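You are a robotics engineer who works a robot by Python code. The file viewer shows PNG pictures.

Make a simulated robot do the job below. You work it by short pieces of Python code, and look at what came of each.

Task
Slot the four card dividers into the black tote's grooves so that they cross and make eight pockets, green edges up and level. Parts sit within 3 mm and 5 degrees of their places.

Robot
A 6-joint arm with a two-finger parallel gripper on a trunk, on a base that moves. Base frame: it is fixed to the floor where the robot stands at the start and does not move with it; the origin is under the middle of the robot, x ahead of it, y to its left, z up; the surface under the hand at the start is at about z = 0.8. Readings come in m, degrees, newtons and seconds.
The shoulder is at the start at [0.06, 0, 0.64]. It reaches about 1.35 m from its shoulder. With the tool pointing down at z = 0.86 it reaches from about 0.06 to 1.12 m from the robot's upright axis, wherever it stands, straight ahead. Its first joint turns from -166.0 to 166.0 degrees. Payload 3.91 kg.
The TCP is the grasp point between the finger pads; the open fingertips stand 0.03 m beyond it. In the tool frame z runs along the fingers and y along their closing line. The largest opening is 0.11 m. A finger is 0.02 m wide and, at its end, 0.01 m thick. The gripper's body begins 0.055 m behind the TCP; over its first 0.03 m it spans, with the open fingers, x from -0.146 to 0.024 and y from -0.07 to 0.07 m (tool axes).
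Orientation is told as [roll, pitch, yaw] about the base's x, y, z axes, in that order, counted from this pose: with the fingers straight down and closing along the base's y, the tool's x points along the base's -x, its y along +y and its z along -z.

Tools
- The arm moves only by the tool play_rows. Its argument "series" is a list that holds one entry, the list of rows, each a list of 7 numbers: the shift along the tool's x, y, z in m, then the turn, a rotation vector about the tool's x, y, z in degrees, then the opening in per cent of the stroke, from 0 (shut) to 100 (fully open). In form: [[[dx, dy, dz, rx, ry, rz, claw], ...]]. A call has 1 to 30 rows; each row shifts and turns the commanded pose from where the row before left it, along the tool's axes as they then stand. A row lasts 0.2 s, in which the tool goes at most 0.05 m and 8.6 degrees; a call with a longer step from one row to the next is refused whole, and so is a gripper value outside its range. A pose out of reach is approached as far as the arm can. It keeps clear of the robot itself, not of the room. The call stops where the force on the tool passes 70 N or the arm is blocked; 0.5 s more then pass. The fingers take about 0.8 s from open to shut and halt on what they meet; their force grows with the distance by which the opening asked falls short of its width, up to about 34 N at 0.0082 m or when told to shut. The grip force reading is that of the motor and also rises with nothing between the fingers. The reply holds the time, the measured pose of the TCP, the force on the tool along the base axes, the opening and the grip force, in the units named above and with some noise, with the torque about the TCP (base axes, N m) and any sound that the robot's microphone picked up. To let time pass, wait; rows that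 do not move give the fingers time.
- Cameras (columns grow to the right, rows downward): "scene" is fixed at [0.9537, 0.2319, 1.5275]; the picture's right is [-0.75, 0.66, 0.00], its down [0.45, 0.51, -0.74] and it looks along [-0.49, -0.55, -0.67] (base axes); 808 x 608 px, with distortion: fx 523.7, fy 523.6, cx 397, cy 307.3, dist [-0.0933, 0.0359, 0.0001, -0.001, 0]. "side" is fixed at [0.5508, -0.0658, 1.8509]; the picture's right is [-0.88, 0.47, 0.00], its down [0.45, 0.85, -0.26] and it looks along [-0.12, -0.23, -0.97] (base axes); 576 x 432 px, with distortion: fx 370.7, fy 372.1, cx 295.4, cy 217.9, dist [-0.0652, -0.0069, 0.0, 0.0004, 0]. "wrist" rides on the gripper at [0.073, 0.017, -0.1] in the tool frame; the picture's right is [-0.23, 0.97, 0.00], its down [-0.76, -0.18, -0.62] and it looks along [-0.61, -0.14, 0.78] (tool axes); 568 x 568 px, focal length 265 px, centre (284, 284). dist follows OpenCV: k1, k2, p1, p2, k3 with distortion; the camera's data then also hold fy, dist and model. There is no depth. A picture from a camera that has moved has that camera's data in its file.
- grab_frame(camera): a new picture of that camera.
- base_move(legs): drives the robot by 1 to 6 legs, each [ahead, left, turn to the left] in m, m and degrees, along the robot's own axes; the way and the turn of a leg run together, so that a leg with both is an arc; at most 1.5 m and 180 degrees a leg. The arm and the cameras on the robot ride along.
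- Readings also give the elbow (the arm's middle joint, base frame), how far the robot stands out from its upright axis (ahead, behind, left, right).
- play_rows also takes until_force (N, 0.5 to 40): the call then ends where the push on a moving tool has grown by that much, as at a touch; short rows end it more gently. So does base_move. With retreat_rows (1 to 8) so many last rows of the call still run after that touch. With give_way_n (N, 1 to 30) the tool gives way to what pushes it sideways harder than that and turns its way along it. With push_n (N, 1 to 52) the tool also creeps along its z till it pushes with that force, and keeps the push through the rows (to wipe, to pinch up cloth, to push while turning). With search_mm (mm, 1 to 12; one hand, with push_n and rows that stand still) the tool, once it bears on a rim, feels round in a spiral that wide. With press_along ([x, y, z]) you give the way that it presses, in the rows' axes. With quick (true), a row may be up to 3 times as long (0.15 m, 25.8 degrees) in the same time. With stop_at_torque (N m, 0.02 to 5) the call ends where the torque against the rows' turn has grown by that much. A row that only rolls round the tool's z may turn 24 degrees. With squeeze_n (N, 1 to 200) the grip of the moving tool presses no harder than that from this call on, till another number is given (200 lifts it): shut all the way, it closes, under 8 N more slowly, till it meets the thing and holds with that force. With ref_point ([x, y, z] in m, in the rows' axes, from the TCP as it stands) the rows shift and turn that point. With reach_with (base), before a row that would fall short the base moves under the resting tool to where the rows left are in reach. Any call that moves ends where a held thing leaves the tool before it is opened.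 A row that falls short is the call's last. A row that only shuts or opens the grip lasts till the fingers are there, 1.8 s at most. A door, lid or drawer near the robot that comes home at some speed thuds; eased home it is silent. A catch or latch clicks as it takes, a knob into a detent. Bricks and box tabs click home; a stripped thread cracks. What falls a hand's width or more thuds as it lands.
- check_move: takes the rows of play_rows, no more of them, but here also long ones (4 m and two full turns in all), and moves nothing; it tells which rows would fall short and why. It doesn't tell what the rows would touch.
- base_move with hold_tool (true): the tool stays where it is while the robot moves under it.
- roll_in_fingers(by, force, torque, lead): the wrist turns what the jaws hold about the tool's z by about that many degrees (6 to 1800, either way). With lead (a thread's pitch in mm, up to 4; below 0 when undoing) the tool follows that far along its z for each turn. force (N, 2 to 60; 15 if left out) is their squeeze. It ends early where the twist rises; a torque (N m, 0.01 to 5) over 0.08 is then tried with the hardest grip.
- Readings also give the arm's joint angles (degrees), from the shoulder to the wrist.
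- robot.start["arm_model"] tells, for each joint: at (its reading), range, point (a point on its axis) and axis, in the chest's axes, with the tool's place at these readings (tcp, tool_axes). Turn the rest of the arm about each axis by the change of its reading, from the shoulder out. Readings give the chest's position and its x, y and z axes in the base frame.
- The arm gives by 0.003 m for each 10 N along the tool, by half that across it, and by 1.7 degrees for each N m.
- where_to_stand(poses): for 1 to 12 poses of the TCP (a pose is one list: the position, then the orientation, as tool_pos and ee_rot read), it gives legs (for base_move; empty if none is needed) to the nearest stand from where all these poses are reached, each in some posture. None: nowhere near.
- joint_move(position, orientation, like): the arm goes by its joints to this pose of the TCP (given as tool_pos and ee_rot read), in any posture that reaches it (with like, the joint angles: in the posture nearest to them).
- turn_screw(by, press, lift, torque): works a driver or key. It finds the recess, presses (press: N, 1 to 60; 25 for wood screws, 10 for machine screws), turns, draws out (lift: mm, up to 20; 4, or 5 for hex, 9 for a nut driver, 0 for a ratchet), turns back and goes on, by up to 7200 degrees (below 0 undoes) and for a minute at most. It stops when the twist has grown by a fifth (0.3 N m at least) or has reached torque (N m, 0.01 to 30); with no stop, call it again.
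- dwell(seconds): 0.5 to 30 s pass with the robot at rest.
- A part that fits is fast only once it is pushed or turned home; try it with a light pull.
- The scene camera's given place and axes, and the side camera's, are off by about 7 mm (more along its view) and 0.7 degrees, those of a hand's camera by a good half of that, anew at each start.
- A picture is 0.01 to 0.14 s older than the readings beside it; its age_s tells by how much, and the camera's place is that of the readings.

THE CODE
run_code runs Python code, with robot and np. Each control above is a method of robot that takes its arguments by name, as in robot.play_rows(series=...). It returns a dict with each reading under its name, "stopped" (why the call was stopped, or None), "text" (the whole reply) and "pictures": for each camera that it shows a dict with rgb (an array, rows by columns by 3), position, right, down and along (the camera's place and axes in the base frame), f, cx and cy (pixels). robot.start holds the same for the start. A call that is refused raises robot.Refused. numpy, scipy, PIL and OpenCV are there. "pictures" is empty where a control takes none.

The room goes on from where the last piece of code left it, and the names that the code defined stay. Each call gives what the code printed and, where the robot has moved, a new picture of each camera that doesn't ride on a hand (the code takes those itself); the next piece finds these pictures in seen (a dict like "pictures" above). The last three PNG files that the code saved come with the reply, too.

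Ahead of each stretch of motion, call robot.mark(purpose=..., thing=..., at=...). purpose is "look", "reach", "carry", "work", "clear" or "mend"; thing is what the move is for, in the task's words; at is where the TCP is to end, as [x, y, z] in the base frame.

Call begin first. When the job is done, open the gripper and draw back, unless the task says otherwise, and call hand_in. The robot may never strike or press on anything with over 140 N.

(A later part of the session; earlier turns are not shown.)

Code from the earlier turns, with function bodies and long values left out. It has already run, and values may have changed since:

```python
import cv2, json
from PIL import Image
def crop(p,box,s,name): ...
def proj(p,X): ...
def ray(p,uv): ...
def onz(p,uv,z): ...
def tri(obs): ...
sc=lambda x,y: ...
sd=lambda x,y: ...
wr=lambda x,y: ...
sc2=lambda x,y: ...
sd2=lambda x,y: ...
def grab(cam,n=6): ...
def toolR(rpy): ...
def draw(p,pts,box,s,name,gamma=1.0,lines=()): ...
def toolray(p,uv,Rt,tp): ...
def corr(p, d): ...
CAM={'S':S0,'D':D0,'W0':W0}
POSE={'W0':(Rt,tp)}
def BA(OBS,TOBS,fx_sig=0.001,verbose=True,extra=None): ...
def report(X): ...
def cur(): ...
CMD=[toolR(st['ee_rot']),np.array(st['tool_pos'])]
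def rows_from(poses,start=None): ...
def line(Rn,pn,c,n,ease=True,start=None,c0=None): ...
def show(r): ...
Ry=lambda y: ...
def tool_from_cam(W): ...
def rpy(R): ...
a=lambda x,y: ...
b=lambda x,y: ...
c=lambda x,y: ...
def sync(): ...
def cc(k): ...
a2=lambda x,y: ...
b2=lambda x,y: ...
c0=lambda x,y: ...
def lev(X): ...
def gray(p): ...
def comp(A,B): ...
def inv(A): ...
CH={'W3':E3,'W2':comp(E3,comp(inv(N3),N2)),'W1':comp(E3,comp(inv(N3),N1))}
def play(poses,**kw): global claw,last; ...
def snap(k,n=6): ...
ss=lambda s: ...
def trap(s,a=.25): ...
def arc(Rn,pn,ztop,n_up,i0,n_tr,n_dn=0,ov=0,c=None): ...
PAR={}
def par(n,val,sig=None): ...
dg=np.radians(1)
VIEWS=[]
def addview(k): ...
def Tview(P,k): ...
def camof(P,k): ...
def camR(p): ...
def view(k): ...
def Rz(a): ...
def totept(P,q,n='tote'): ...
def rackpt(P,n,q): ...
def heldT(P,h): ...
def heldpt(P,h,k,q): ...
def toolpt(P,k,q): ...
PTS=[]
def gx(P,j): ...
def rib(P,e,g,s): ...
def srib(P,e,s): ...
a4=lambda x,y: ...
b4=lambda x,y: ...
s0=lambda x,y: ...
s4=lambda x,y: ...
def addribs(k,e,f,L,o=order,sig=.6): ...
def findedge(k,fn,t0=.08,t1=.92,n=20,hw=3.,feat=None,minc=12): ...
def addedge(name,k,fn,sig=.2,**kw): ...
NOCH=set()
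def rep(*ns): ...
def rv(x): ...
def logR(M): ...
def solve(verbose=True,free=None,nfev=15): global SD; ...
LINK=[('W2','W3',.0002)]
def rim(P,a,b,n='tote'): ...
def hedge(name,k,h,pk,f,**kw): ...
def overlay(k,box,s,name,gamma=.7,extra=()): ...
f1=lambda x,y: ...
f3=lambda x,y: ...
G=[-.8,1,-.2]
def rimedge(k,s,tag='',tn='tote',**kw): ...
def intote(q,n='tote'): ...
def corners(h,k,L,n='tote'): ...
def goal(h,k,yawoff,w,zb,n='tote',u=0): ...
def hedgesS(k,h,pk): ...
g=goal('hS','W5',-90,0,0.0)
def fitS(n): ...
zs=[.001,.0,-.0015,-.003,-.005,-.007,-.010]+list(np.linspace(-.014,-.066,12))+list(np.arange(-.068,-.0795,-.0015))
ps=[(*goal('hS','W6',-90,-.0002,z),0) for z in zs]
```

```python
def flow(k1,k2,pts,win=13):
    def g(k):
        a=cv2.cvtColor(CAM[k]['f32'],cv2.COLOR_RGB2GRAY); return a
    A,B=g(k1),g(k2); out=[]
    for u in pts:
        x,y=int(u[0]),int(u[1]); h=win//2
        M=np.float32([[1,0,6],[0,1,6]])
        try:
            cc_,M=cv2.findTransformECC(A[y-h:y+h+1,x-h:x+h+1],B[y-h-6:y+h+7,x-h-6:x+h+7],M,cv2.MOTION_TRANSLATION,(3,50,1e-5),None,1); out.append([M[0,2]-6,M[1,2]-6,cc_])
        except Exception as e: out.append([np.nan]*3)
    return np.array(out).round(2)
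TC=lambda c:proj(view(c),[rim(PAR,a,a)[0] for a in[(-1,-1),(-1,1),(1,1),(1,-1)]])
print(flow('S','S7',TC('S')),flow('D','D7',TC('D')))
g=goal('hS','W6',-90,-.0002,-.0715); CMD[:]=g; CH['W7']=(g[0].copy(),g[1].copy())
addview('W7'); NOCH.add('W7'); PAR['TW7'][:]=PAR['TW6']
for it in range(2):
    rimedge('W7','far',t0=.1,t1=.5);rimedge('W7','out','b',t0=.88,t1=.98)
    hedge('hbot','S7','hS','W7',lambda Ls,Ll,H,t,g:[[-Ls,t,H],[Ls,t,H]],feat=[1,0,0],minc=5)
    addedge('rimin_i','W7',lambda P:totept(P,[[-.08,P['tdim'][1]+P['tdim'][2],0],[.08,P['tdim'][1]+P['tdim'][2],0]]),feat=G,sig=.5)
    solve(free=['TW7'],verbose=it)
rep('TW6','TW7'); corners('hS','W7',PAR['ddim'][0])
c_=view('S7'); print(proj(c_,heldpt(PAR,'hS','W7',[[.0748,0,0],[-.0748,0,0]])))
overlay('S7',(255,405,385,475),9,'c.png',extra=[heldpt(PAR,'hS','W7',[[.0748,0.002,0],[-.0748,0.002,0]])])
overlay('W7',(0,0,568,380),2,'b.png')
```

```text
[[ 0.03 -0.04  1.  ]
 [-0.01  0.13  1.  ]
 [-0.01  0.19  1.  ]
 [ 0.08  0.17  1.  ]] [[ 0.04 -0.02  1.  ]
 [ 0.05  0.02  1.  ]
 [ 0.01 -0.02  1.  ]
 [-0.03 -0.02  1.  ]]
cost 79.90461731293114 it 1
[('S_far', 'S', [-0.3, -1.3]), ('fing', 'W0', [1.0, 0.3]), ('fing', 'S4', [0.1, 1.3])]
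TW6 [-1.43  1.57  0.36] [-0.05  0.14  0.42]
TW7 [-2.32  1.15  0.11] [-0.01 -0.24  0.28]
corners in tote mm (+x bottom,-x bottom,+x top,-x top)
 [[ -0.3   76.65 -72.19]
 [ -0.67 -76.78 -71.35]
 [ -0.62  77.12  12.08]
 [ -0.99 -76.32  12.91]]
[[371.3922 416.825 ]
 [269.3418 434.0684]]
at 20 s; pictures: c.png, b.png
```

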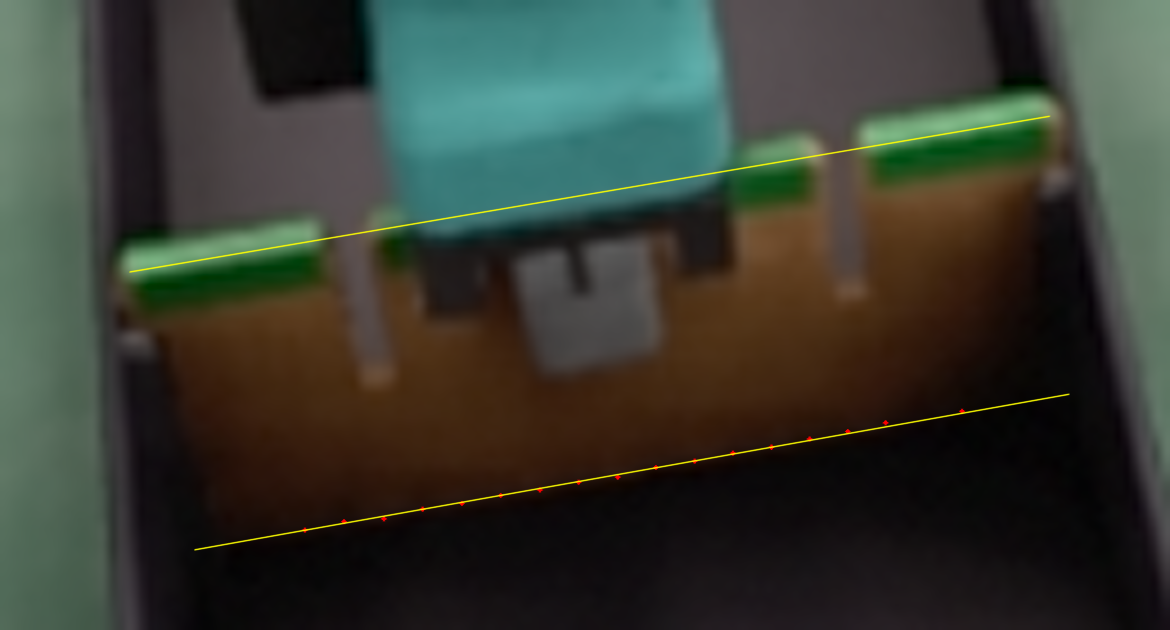

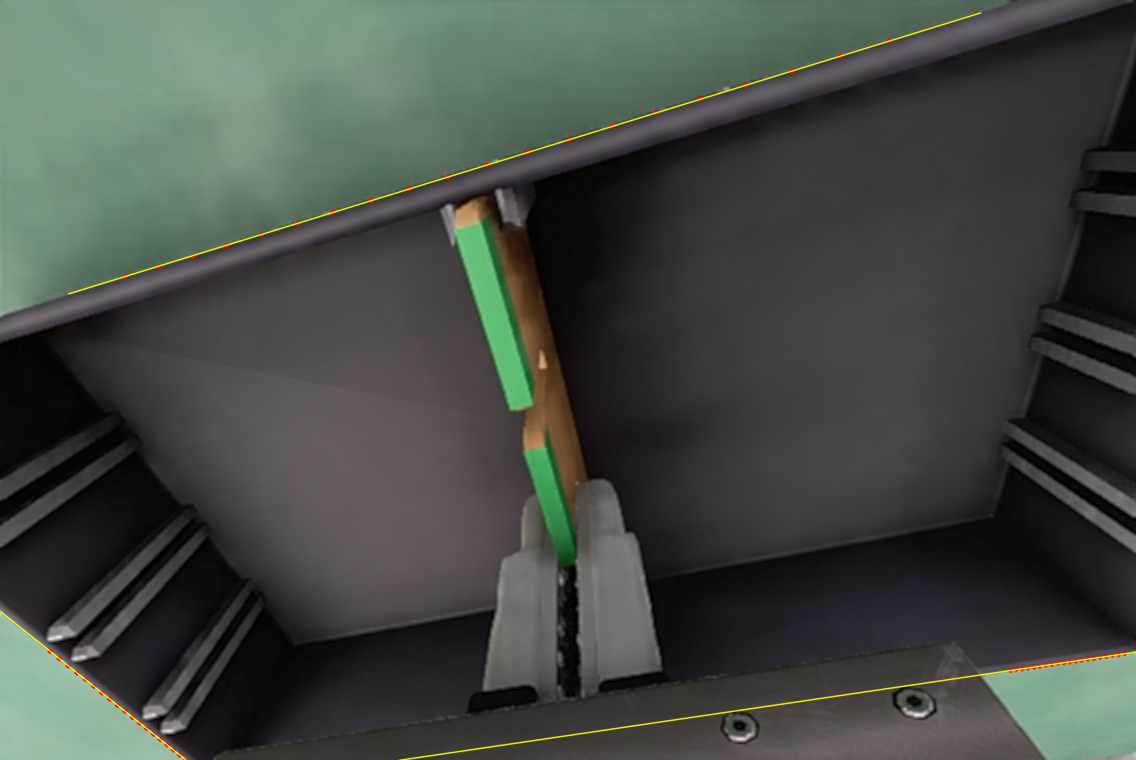

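```python
CMD[:]=Tview(PAR,'W7')
def grasp_pose(n,off=.058,z=.886):
    p=rackpt(PAR,n,[-off,0,0]); p[2]=z; return Ry(PAR['r'+n][2]/dg),p
R,p=CMD
robot.mark(purpose='clear',thing='short card divider',at=p.tolist())
r=play([(R,p,28)])
g=grasp_pose('C')
ps=arc(g[0],g[1],.975,5,3,16,6,2)
print(np.array([q[1] for q in ps])[[2,3,4,5,-7,-6,-5,-4,-3]]); print(robot.check_move(series=[rows_from(ps)])['text'])
robot.mark(purpose='reach',thing='first long card divider',at=g[1].tolist())
r=play(ps); snap('8')
draw(CAM['W8'],[],(134,0,434,380),3,'a.png',0.8)
draw(CAM['S8'],[],(255,405,385,475),9,'c.png',0.7)
```

```text
{'stopped': None, 't': 20.6, 'tool_pos': [0.7491, -0.1603, 0.885], 'ee_rot': [0.0, 0.0, -29.1], 'force': [0.6, 0.7, -0.2], 'mean force': [-0.27, -0.34, 0.34], 'torque': [0.0, -0.05, -0.01], 'width': 0.0305, 'grasp_force': 0.0, 'joint angles': [13.1, 11.7, 0.0, 95.4, -0.1, 72.5, 16.1]}
['mean force: [-0.27, -0.34, 0.34]']
  cam pose [ 0.751  -0.1584  0.8853] [ -0.02  -0.1  -28.98] err mm [ 0.5  1.4 -1.3] [-0.3   0.08  0.09] reading err [-1.4 -0.4 -1.6]
[[ 0.7505 -0.1599  0.9439]
 [ 0.7477 -0.1643  0.9658]
 [ 0.7391 -0.1777  0.975 ]
 [ 0.7249 -0.1999  0.975 ]
 [ 0.4882 -0.5695  0.975 ]
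 [ 0.4796 -0.5829  0.9684]
 [ 0.4768 -0.5874  0.9519]
 [ 0.4768 -0.5874  0.9305]
 [ 0.4768 -0.5874  0.9091]]
every row is in reach
{'stopped': None, 't': 25.7, 'tool_pos': [0.4745, -0.5854, 0.8875], 'ee_rot': [0.1, 0.2, 65.3], 'force': [0.6, 0.0, 0.1], 'torque': [0.03, 0.01, -0.01], 'width': 0.0305, 'grasp_force': 0.1, 'joint angles': [54.7, 12.7, 0.0, 94.0, -0.2, 73.0, -120.0]}
  cam pose [ 0.474  -0.5862  0.8876] [ 0.02  0.29 65.36] err mm [-2.7  1.1  1.6] [ 0.02  0.29 -0.12] reading err [-2.3  2.   1.5]
at 26 s; pictures: scene, side, a.png, c.png
```

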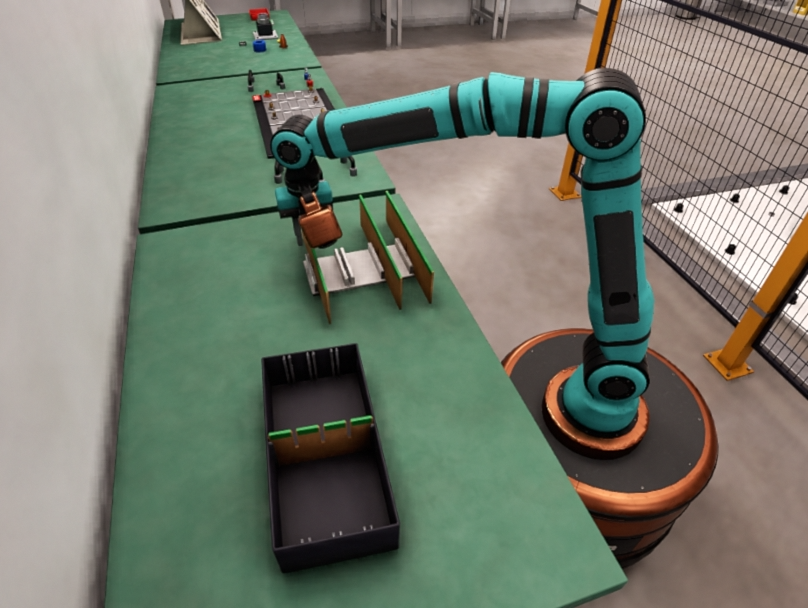

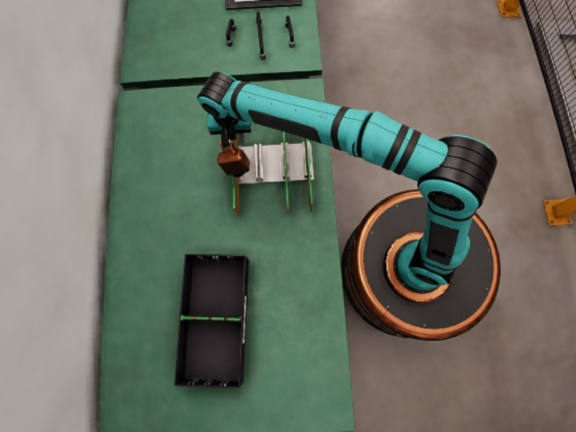

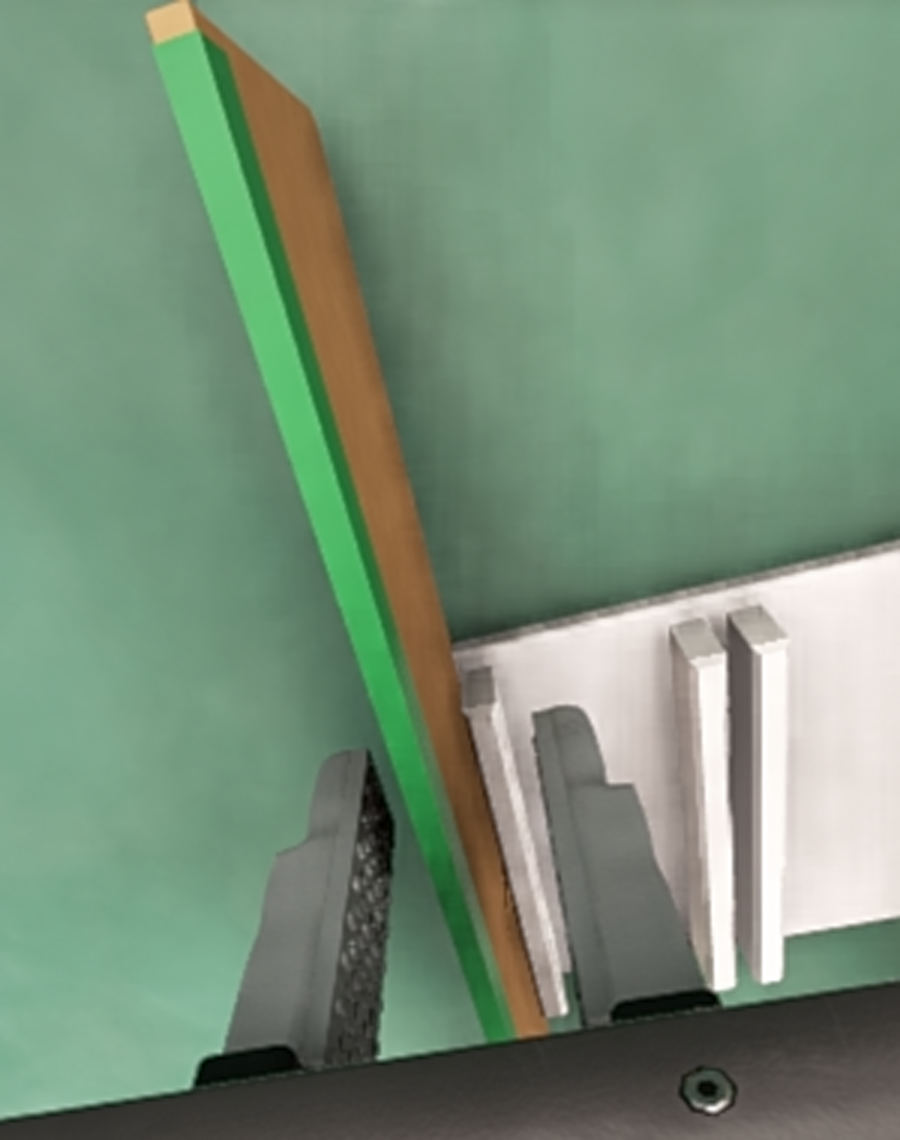

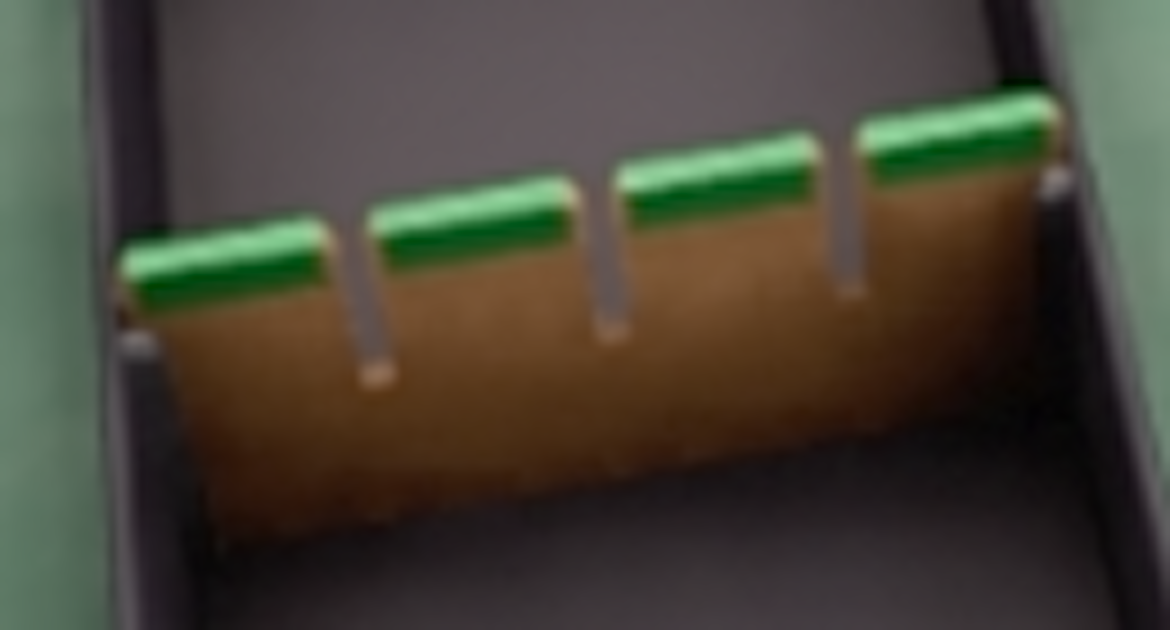

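```python
def wedges(k,pt,hw=3.):
    # edges of a long card as seen by the wrist camera; pt(P,q) maps card coordinates (tool-like axes) to the base
    def E(name,f,**kw): addedge(name,k,lambda P:pt(P,f(*P['ddim'])),hw=hw,**kw)
    E('wtopL',lambda Ls,Ll,H,t,g:[[.07,-t-.0002,0],[Ll-.004,-t-.0002,0]],feat=[-1,1,-.3],sig=.3)
    E('wtopR',lambda Ls,Ll,H,t,g:[[.11,t+.0002,0],[Ll-.004,t+.0002,0]],feat=[0,1,0],sig=.3)
    E('wbot',lambda Ls,Ll,H,t,g:[[.06,t,H],[Ll,t,H]],feat=[1,-.3,-.7],sig=.25)
    E('wend',lambda Ls,Ll,H,t,g:[[Ll,t,0],[Ll,t,H]],t0=.15,feat=[1,-.3,-.7],sig=.25)
    E('wgreen',lambda Ls,Ll,H,t,g:[[Ll-g,-t,0],[Ll-g,t,0]],t0=.25,t1=.75,n=6,feat=[1,-1,0],sig=.6)
def newview(k,link=None,sg=.0007):
    addview(k); NOCH.add(k); R,p=CH[k]; PAR['T'+k][:]=np.r_[POSE[k][1]-p,logR(POSE[k][0]@R.T)]
    if link: LINK.append((link,k,sg))
def rackfit(k,n,guess):
    newview(k); pt=lambda P,q:rackpt(P,n,np.array(q)*[-1,1,-1])
    tmp=[('tmp',k,lambda P:pt(P,[P['ddim'][1]-P['ddim'][4],0,0]),guess[0],1.),('tmp',k,lambda P:pt(P,[P['ddim'][1],.002,P['ddim'][2]]),guess[1],1.)]
    PTS.extend(tmp); solve(False,free=['T'+k]); del PTS[-2:]
    for it in range(2): wedges(k,pt); solve(it,free=['T'+k])
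    R,p=Tview(PAR,k); L,H=PAR['ddim'][1:3]
    q=(pt(PAR,[[L,0,0],[.058,0,.02],[-L,0,0],[L,0,H]])-p)@R; print('card in tool mm\n',(q*1000).round(2)); rep('T'+k)
rackfit('W8','C',[(134+177/3,38/3),(134+313/3,110/3)])
overlay('W8',(164,0,334,250),5,'a.png')
```

```text
cost 83.6829199509872 it 1
[('S_far', 'S', [-0.3, -1.3]), ('fing', 'W0', [1.0, 0.3]), ('fing', 'S4', [0.1, 1.3])]
card in tool mm
 [[ 103.76   -2.52   -5.57]
 [   1.24   -2.16   13.72]
 [-216.99   -1.03   -7.79]
 [ 103.17   -3.02   78.69]]
TW8 [-1.28  2.07  0.97] [-0.41  0.05 -0.27]
at 26 s; pictures: a.png
```

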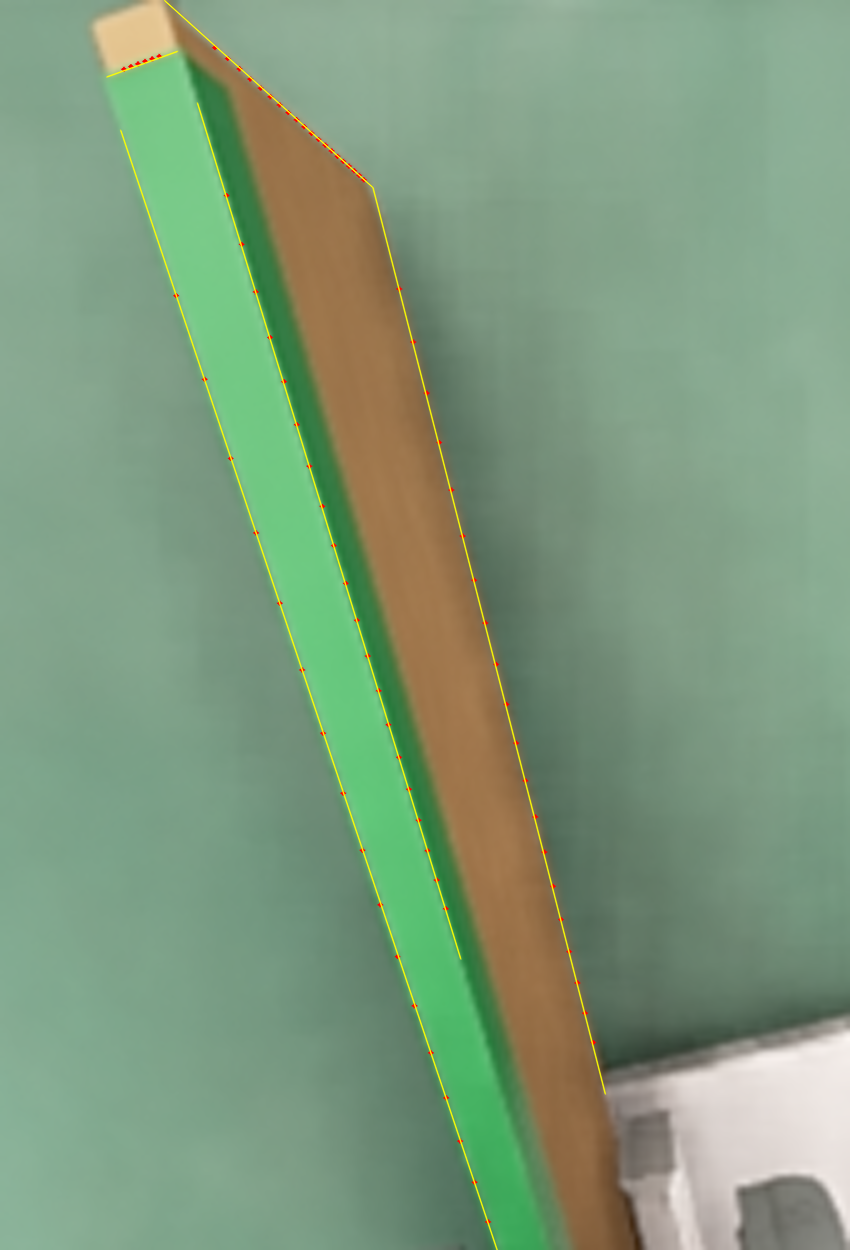

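```python
CMD[:]=Tview(PAR,'W8')
g=grasp_pose('C',.0585)
robot.mark(purpose='reach',thing='first long card divider',at=g[1].tolist())
r=play([(g[0],g[1],18),(g[0],g[1],8),(g[0],g[1],0)]); snap('9')
assert 0.002<r['width']<0.005
par('hC',[-.0585,0,-.007,0,0,0],[.005,.0002,.005,.15*dg,1*dg,.15*dg])
pt_=totept(PAR,[-.0585,-.04,.025+.0773]); 
ps=arc(Ry(PAR['tote'][2]/dg),pt_,1.0,7,5,13,4,3)
print(np.array([q[1] for q in ps])[[4,5,6,-4,-3,-2,-1]])
robot.mark(purpose='carry',thing='first long card divider',at=[pt_[0],pt_[1],.884])
r=play(ps); snap('10')
draw(CAM['W10'],[],(0,0,568,380),2.5,'a.png',0.7)
draw(CAM['S10'],[],(220,330,420,590),5,'c.png',0.7)
```

```text
{'stopped': None, 't': 26.5, 'tool_pos': [0.4756, -0.5886, 0.8862], 'ee_rot': [0.2, 0.1, 65.8], 'force': [0.0, 0.2, 0.5], 'mean force': [-0.02, -0.13, 0.23], 'torque': [-0.03, -0.01, -0.02], 'width': 0.0032, 'grasp_force': 33.2, 'joint angles': [54.8, 13.1, 0.0, 93.5, -0.3, 73.2, -120.5]}
['mean force: [-0.02, -0.13, 0.23]']
  cam pose [ 0.4758 -0.5892  0.8871] [ 0.19  0.29 65.93] err mm [-0.8 -1.3  1.1] [0.19 0.29 0.45] reading err [-1.  -0.8  0.2]
[[ 0.4766 -0.5878  0.9774]
 [ 0.4809 -0.5821  0.9937]
 [ 0.4941 -0.5651  1.    ]
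 [ 0.7371 -0.2508  0.997 ]
 [ 0.7503 -0.2338  0.9903]
 [ 0.7547 -0.2281  0.9836]
 [ 0.7547 -0.2281  0.9806]]
{'stopped': None, 't': 30.7, 'tool_pos': [0.7529, -0.2289, 0.9829], 'ee_rot': [0.3, 0.0, 61.2], 'force': [0.4, -0.5, 0.1], 'torque': [-0.01, 0.03, 0.01], 'width': 0.0033, 'grasp_force': 34.2, 'joint angles': [18.3, 12.8, 0.0, 83.7, 0.1, 83.6, -79.5]}
  cam pose [ 0.755  -0.2285  0.9823] [ 0.26  0.03 61.21] err mm [ 0.4 -0.4  1.7] [0.26 0.03 0.19] reading err [-1.8 -0.8  2.3]
at 31 s; pictures: scene, side, a.png, c.png
```

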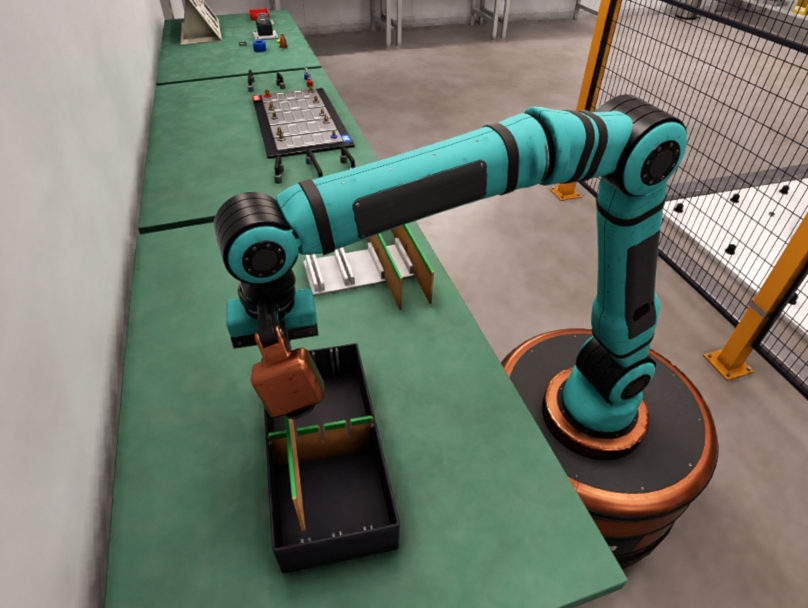

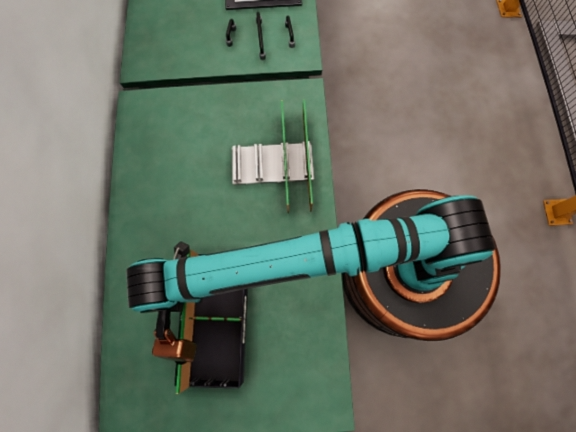

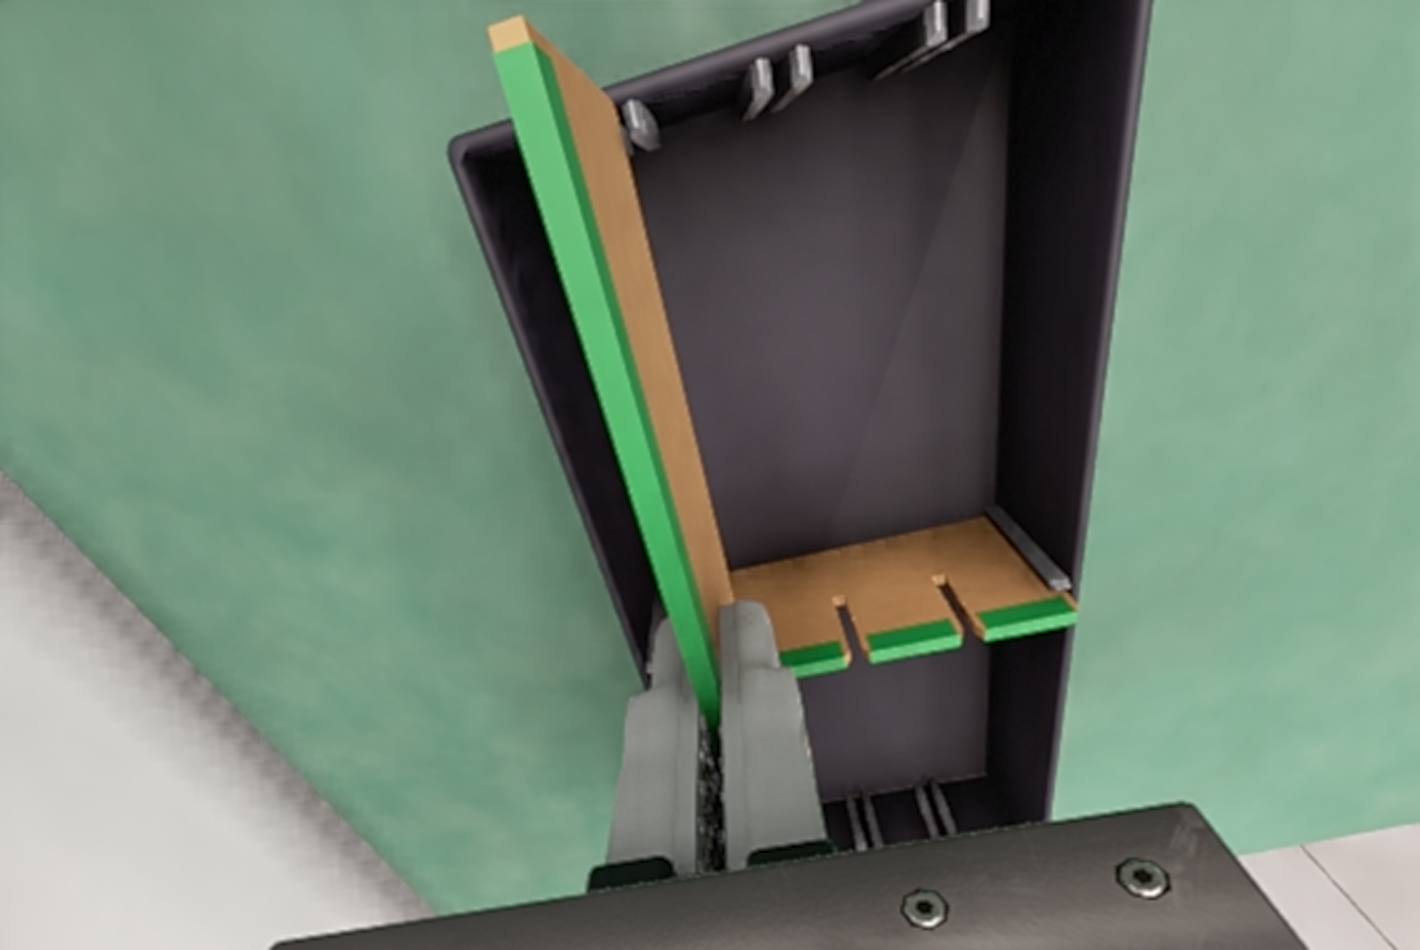

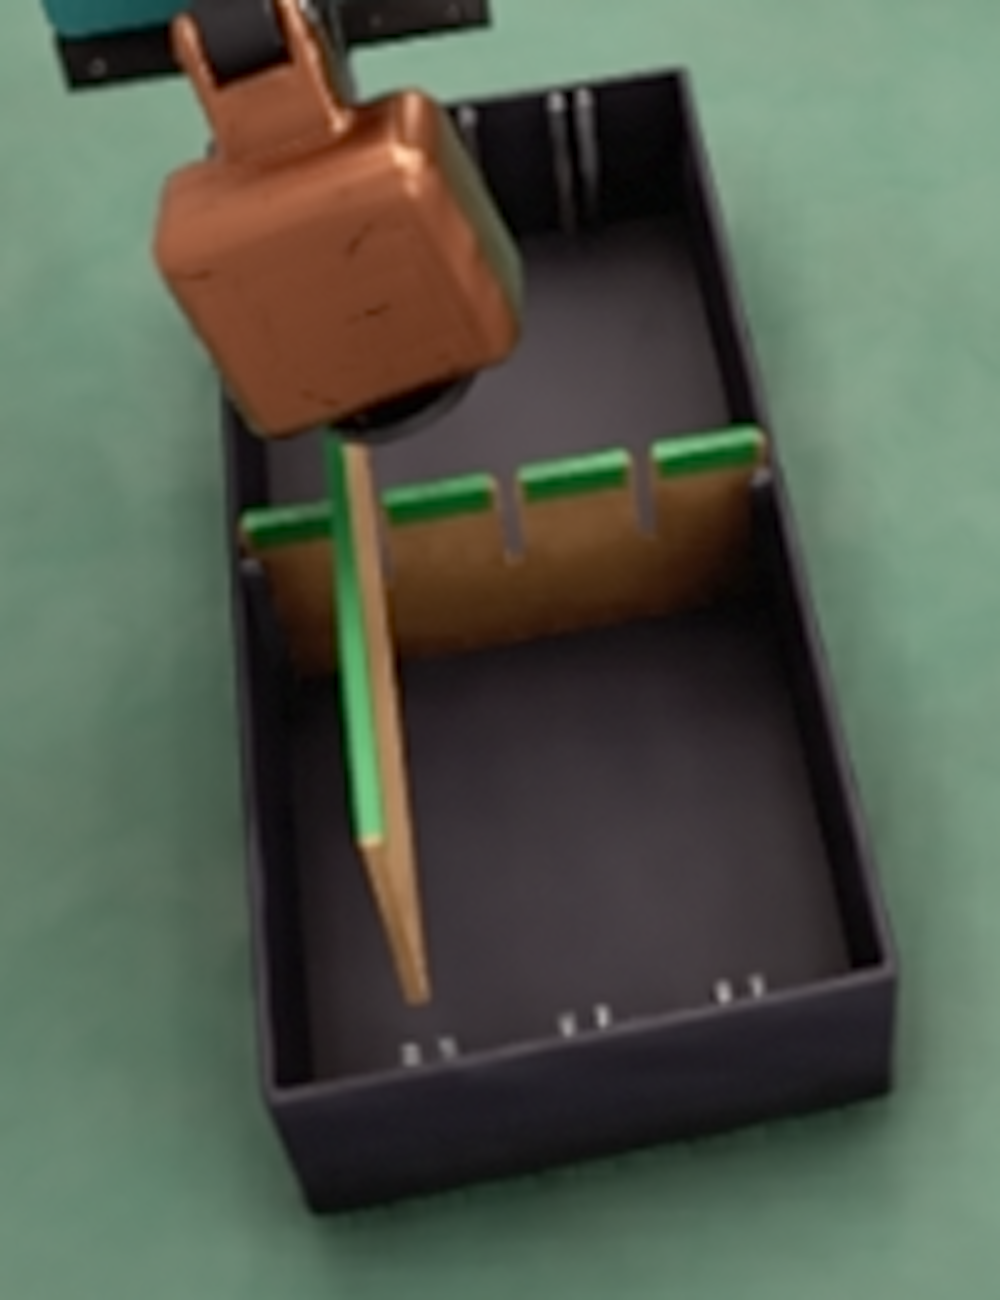

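```python
def sedges(k,h,pk,side=1):
    # scene camera looks at the -x end; side=+1 when the +y face is seen
    hedge('sbot',k,h,pk,lambda Ls,Ll,H,t,g:[[-Ll,side*t,H],[-.075,side*t,H]],feat=[1,0.3,-1],sig=.3)
    hedge('stop',k,h,pk,lambda Ls,Ll,H,t,g:[[-Ll,-side*(t+.0002),0],[-.09,-side*(t+.0002),0]],feat=[0,1,0],sig=.3)
    hedge('send',k,h,pk,lambda Ls,Ll,H,t,g:[[-Ll,-side*t,0],[-Ll,-side*t,H]],feat=[1,0.3,-1],sig=.3)
def wrim(k,w,tn='tote'):
    rimedge(k,'out',tn=tn,t0=.03,t1=.38); rimedge(k,'in','a',tn=tn,t0=.1,t1=.42)
    if w<.02: rimedge(k,'in','b',tn=tn,t0=.62,t1=.8)
    c=(w+.0817)/.1634
    if w<.02: rimedge(k,'far',tn=tn,t0=c+.05,t1=c+.3)
    else: rimedge(k,'far',tn=tn,t0=c+.05,t1=.96)
    if w>-.02: rimedge(k,'far','l',tn=tn,t0=.04,t1=c-.2)
def longfit(n,h,w,link=None,sg=.0007,side=1,full=True,tn='tote'):
    k='W'+n
    if k not in VIEWS: newview(k,link,sg)
    for it in range(2):
        wrim(k,w,tn); wedges(k,lambda P,q:heldpt(P,h,k,q),hw=4. if it==0 else 3.)
        if side: sedges('S'+n,h,k,side)
        solve(it,free=None if (it and full) else ['T'+k,h])
    rep(tn,'tdim','ddim',h,'T'+k,'dW'); corners(h,k,PAR['ddim'][1],tn)
def look(n,h,w):
    L,H=PAR['ddim'][1:3]; k='W'+n
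    u=proj(view('S'+n),heldpt(PAR,h,k,[[-L,0,H],[-L,0,0]])); x,y=u[0].astype(int)
    i1=draw(CAM['S'+n],u,(x-25,y-45,x+25,y+25),14,None,.7)
    u=proj(view(k),heldpt(PAR,h,k,[[L,.002,H]])); x,y=u[0].astype(int)
    i2=draw(CAM[k],list(u)+list(proj(view(k),[rib(PAR,-1,round(w/.04),s) for s in(-1,1)])),(x-25,0,x+35,70),14,None,.6,lines=[proj(view(k),totept(PAR,[[-PAR['tdim'][0],w+.008,0],[-PAR['tdim'][0],w+.03,0]]))])
    Image.fromarray(np.hstack([i1,i2])).save('c.png')
longfit('10','hC',-.04); look('10','hC',-.04)
overlay('W10',(150,0,500,380),3,'a.png')
```

```text
no edge rimina W10
cost 87.664880991697 it 1
[('S_far', 'S', [-0.3, -1.2]), ('hg4', 'W4', [1.0, -0.2]), ('fing', 'S4', [0.1, 1.1]), ('rimouta', 'W5', [-0.4, -0.3])]
tote [ 0.7479 -0.1572] [0.8781] 61.03
tdim [161.54  77.95   3.67  72.44   4.6   39.91   2.68   1.48]
ddim [ 76.71 160.62  84.3    2.07   1.86]
hC [-59.18   0.02  -7.69] [-0.01 -0.39  0.06]
TW10 [-0.44  0.22  3.62] [0.27 0.49 0.15]
dW [-2.3  -6.4  -9.59] [0.02 0.06 0.3 ]
corners in tote mm (+x bottom,-x bottom,+x top,-x top)
 [[-159.62  -39.07   28.43]
 [ 161.62  -38.65   30.62]
 [-160.2   -39.92  112.72]
 [ 161.04  -39.5   114.92]]
at 31 s; pictures: c.png, a.png
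```

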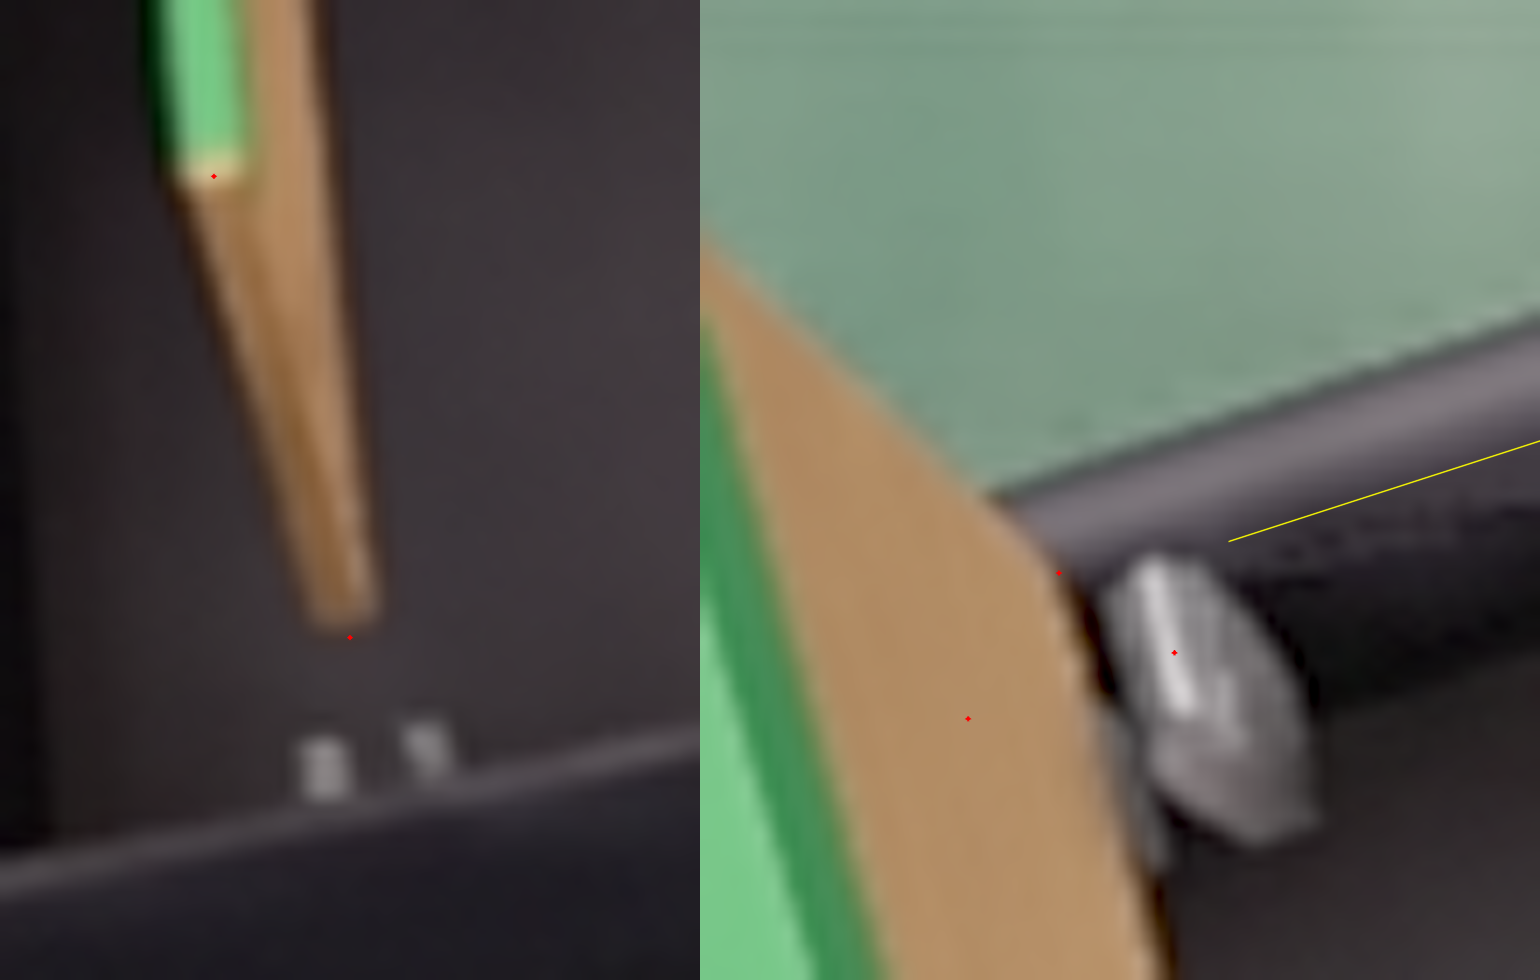

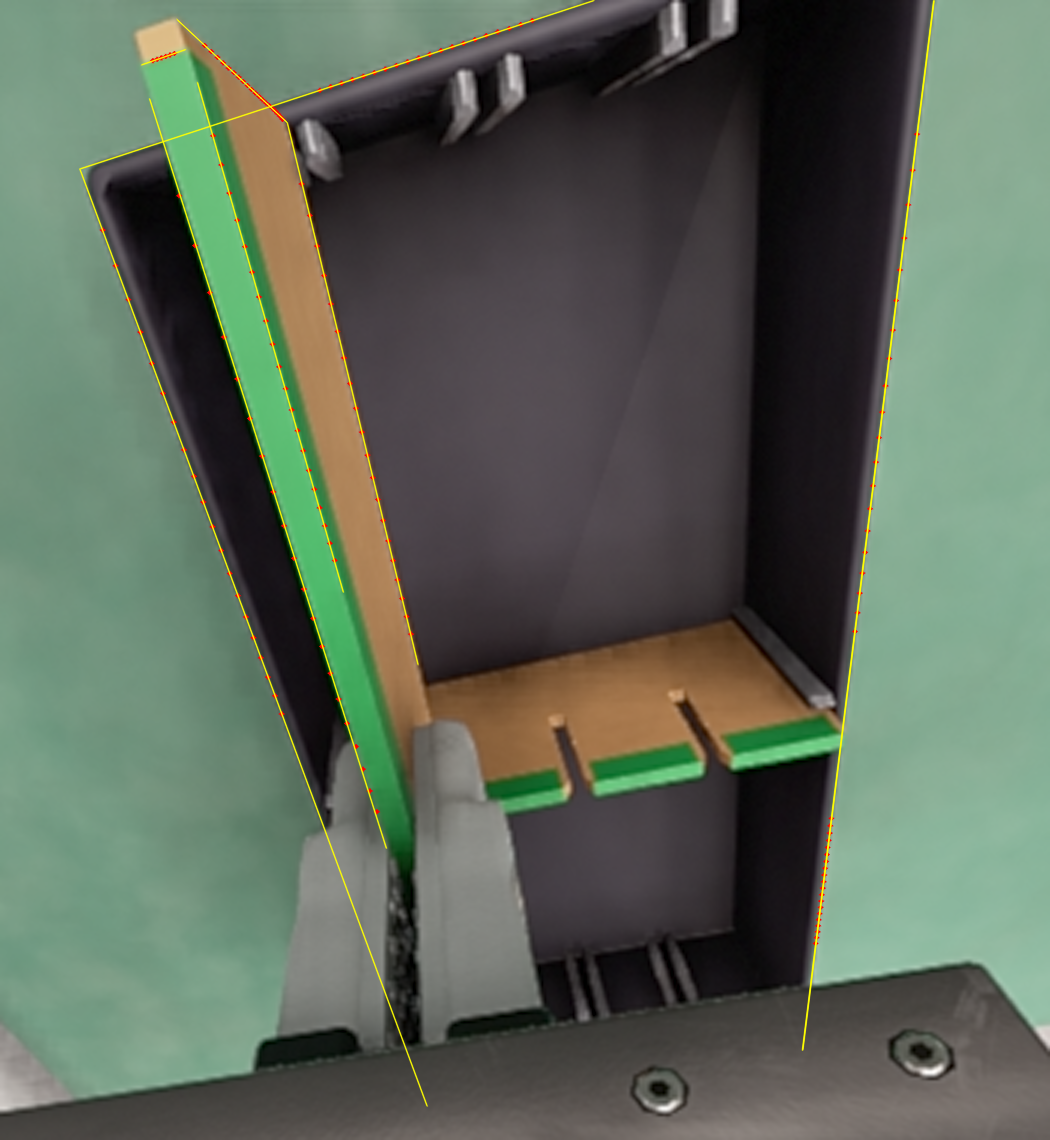

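```python
par('su',[-.0005,0],[.0005,.003])
def wrim(k,w,tn='tote',lo=.15):
    rimedge(k,'out',tn=tn,t0=.03,t1=.38); rimedge(k,'in','a',tn=tn,t0=lo,t1=.42,hw=4.)
    if w<.02: rimedge(k,'in','b',tn=tn,t0=.6,t1=.72)
    c=(w+.0817)/.1634
    rimedge(k,'far',tn=tn,t0=c+.05,t1=min(c+.27,.96))
    if w>-.02: rimedge(k,'far','l',tn=tn,t0=c-.19,t1=c-.13,n=8)
    addedge('floor_in',k,lambda P:totept(P,[[-.12,P['tdim'][1],-P['tdim'][3]],[-.015,P['tdim'][1],-P['tdim'][3]]],tn),feat=[1,1,1],sig=.5)
    addedge('shortbot',k,lambda P:totept(P,[[-.002+P['su'][0]+P['su'][1]*y,y,-P['tdim'][3]] for y in(w+.005,.068)],tn),feat=[1,0,-1],sig=.4)
longfit('10','hC',-.04)
g=goal('hC','W10',0,-.0399,.003); print(g[1],rpy(g[0]))
robot.mark(purpose='carry',thing='first long card divider',at=goal('hC','W10',0,-.0399,-.0723)[1].tolist())
ps=[(*goal('hC','W10',0,-.0399,z),0) for z in(.024,.019,.014,.010,.007,.0045,.003)]
r=play(ps,until_force=4); snap('11')
if not r['stopped']:
    longfit('11','hC',-.04,link='W10',sg=.001); look('11','hC',-.04)
```

```text
cost 92.8381330153835 it 1
[('S_far', 'S', [-0.3, -1.3]), ('fing', 'W0', [1.0, 0.1]), ('hg4', 'W4', [1.0, -0.2]), ('fing', 'S4', [0.1, 1.1]), ('rimouta', 'W5', [-0.4, -0.3]), ('rimoutb', 'W5', [0.2, 0.4]), ('floor_in', 'W10', [0.6, 0.6])]
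tote [ 0.7478 -0.1572] [0.878] 61.03
tdim [161.42  77.79   3.82  73.27   4.6   39.9    2.58   1.45]
ddim [ 76.71 160.59  84.31   2.06   1.86]
hC [-59.25   0.05  -7.84] [-0.   -0.34  0.06]
TW10 [-0.06  0.21  3.29] [0.27 0.73 0.19]
dW [-2.33 -6.31 -9.49] [0.05 0.07 0.3 ]
corners in tote mm (+x bottom,-x bottom,+x top,-x top)
 [[-159.55  -39.27   28.68]
 [ 161.62  -38.58   29.92]
 [-159.87  -40.4   112.98]
 [ 161.3   -39.71  114.22]]
[ 0.7541 -0.2287  0.9545] [-0.7675  0.2197 60.8937]
{'stopped': None, 't': 32.5, 'tool_pos': [0.7504, -0.2293, 0.9555], 'ee_rot': [-0.8, 0.2, 61.1], 'force': [-0.3, -0.4, 0.3], 'torque': [0.04, -0.01, -0.03], 'width': 0.0033, 'grasp_force': 34.3, 'joint angles': [18.3, 12.5, 0.0, 86.9, -0.3, 79.7, -79.4]}
  cam pose [ 0.7513 -0.2298  0.9559] [-0.64  0.24 61.12] err mm [-2.8 -1.2  1.3] [0.12 0.02 0.23] reading err [-3.7 -0.6  1. ]
no edge rimfar W11
cost 103.25581540298654 it 1
[('S_far', 'S', [-0.3, -1.2]), ('fing', 'W0', [1.0, 0.1]), ('inner', 'W4', [-1.1, 0.6]), ('hg4', 'W4', [1.1, -0.2]), ('fing', 'S4', [0.1, 1.1]), ('rimouta', 'W5', [-0.4, -0.3]), ('rimoutb', 'W5', [0.2, 0.4]), ('floor_in', 'W10', [0.6, 0.6]), ('floor_in', 'W11', [0.3, 0.4])]
tote [ 0.7478 -0.1574] [0.8779] 61.01
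tdim [161.35  77.68   3.89  73.68   4.6   39.89   2.51   1.48]
ddim [ 76.68 160.62  84.42   2.08   1.85]
hC [-59.42   0.03  -7.78] [-0.01 -0.31  0.06]
TW11 [-1.68 -0.29  2.05] [0.17 0.44 0.28]
dW [-2.38 -6.23 -9.41] [0.06 0.09 0.33]
corners in tote mm (+x bottom,-x bottom,+x top,-x top)
 [[-161.49  -39.27    1.7 ]
 [ 159.75  -38.66    1.84]
 [-161.53  -38.84   86.12]
 [ 159.72  -38.23   86.25]]
at 33 s; pictures: scene, side, c.png
```

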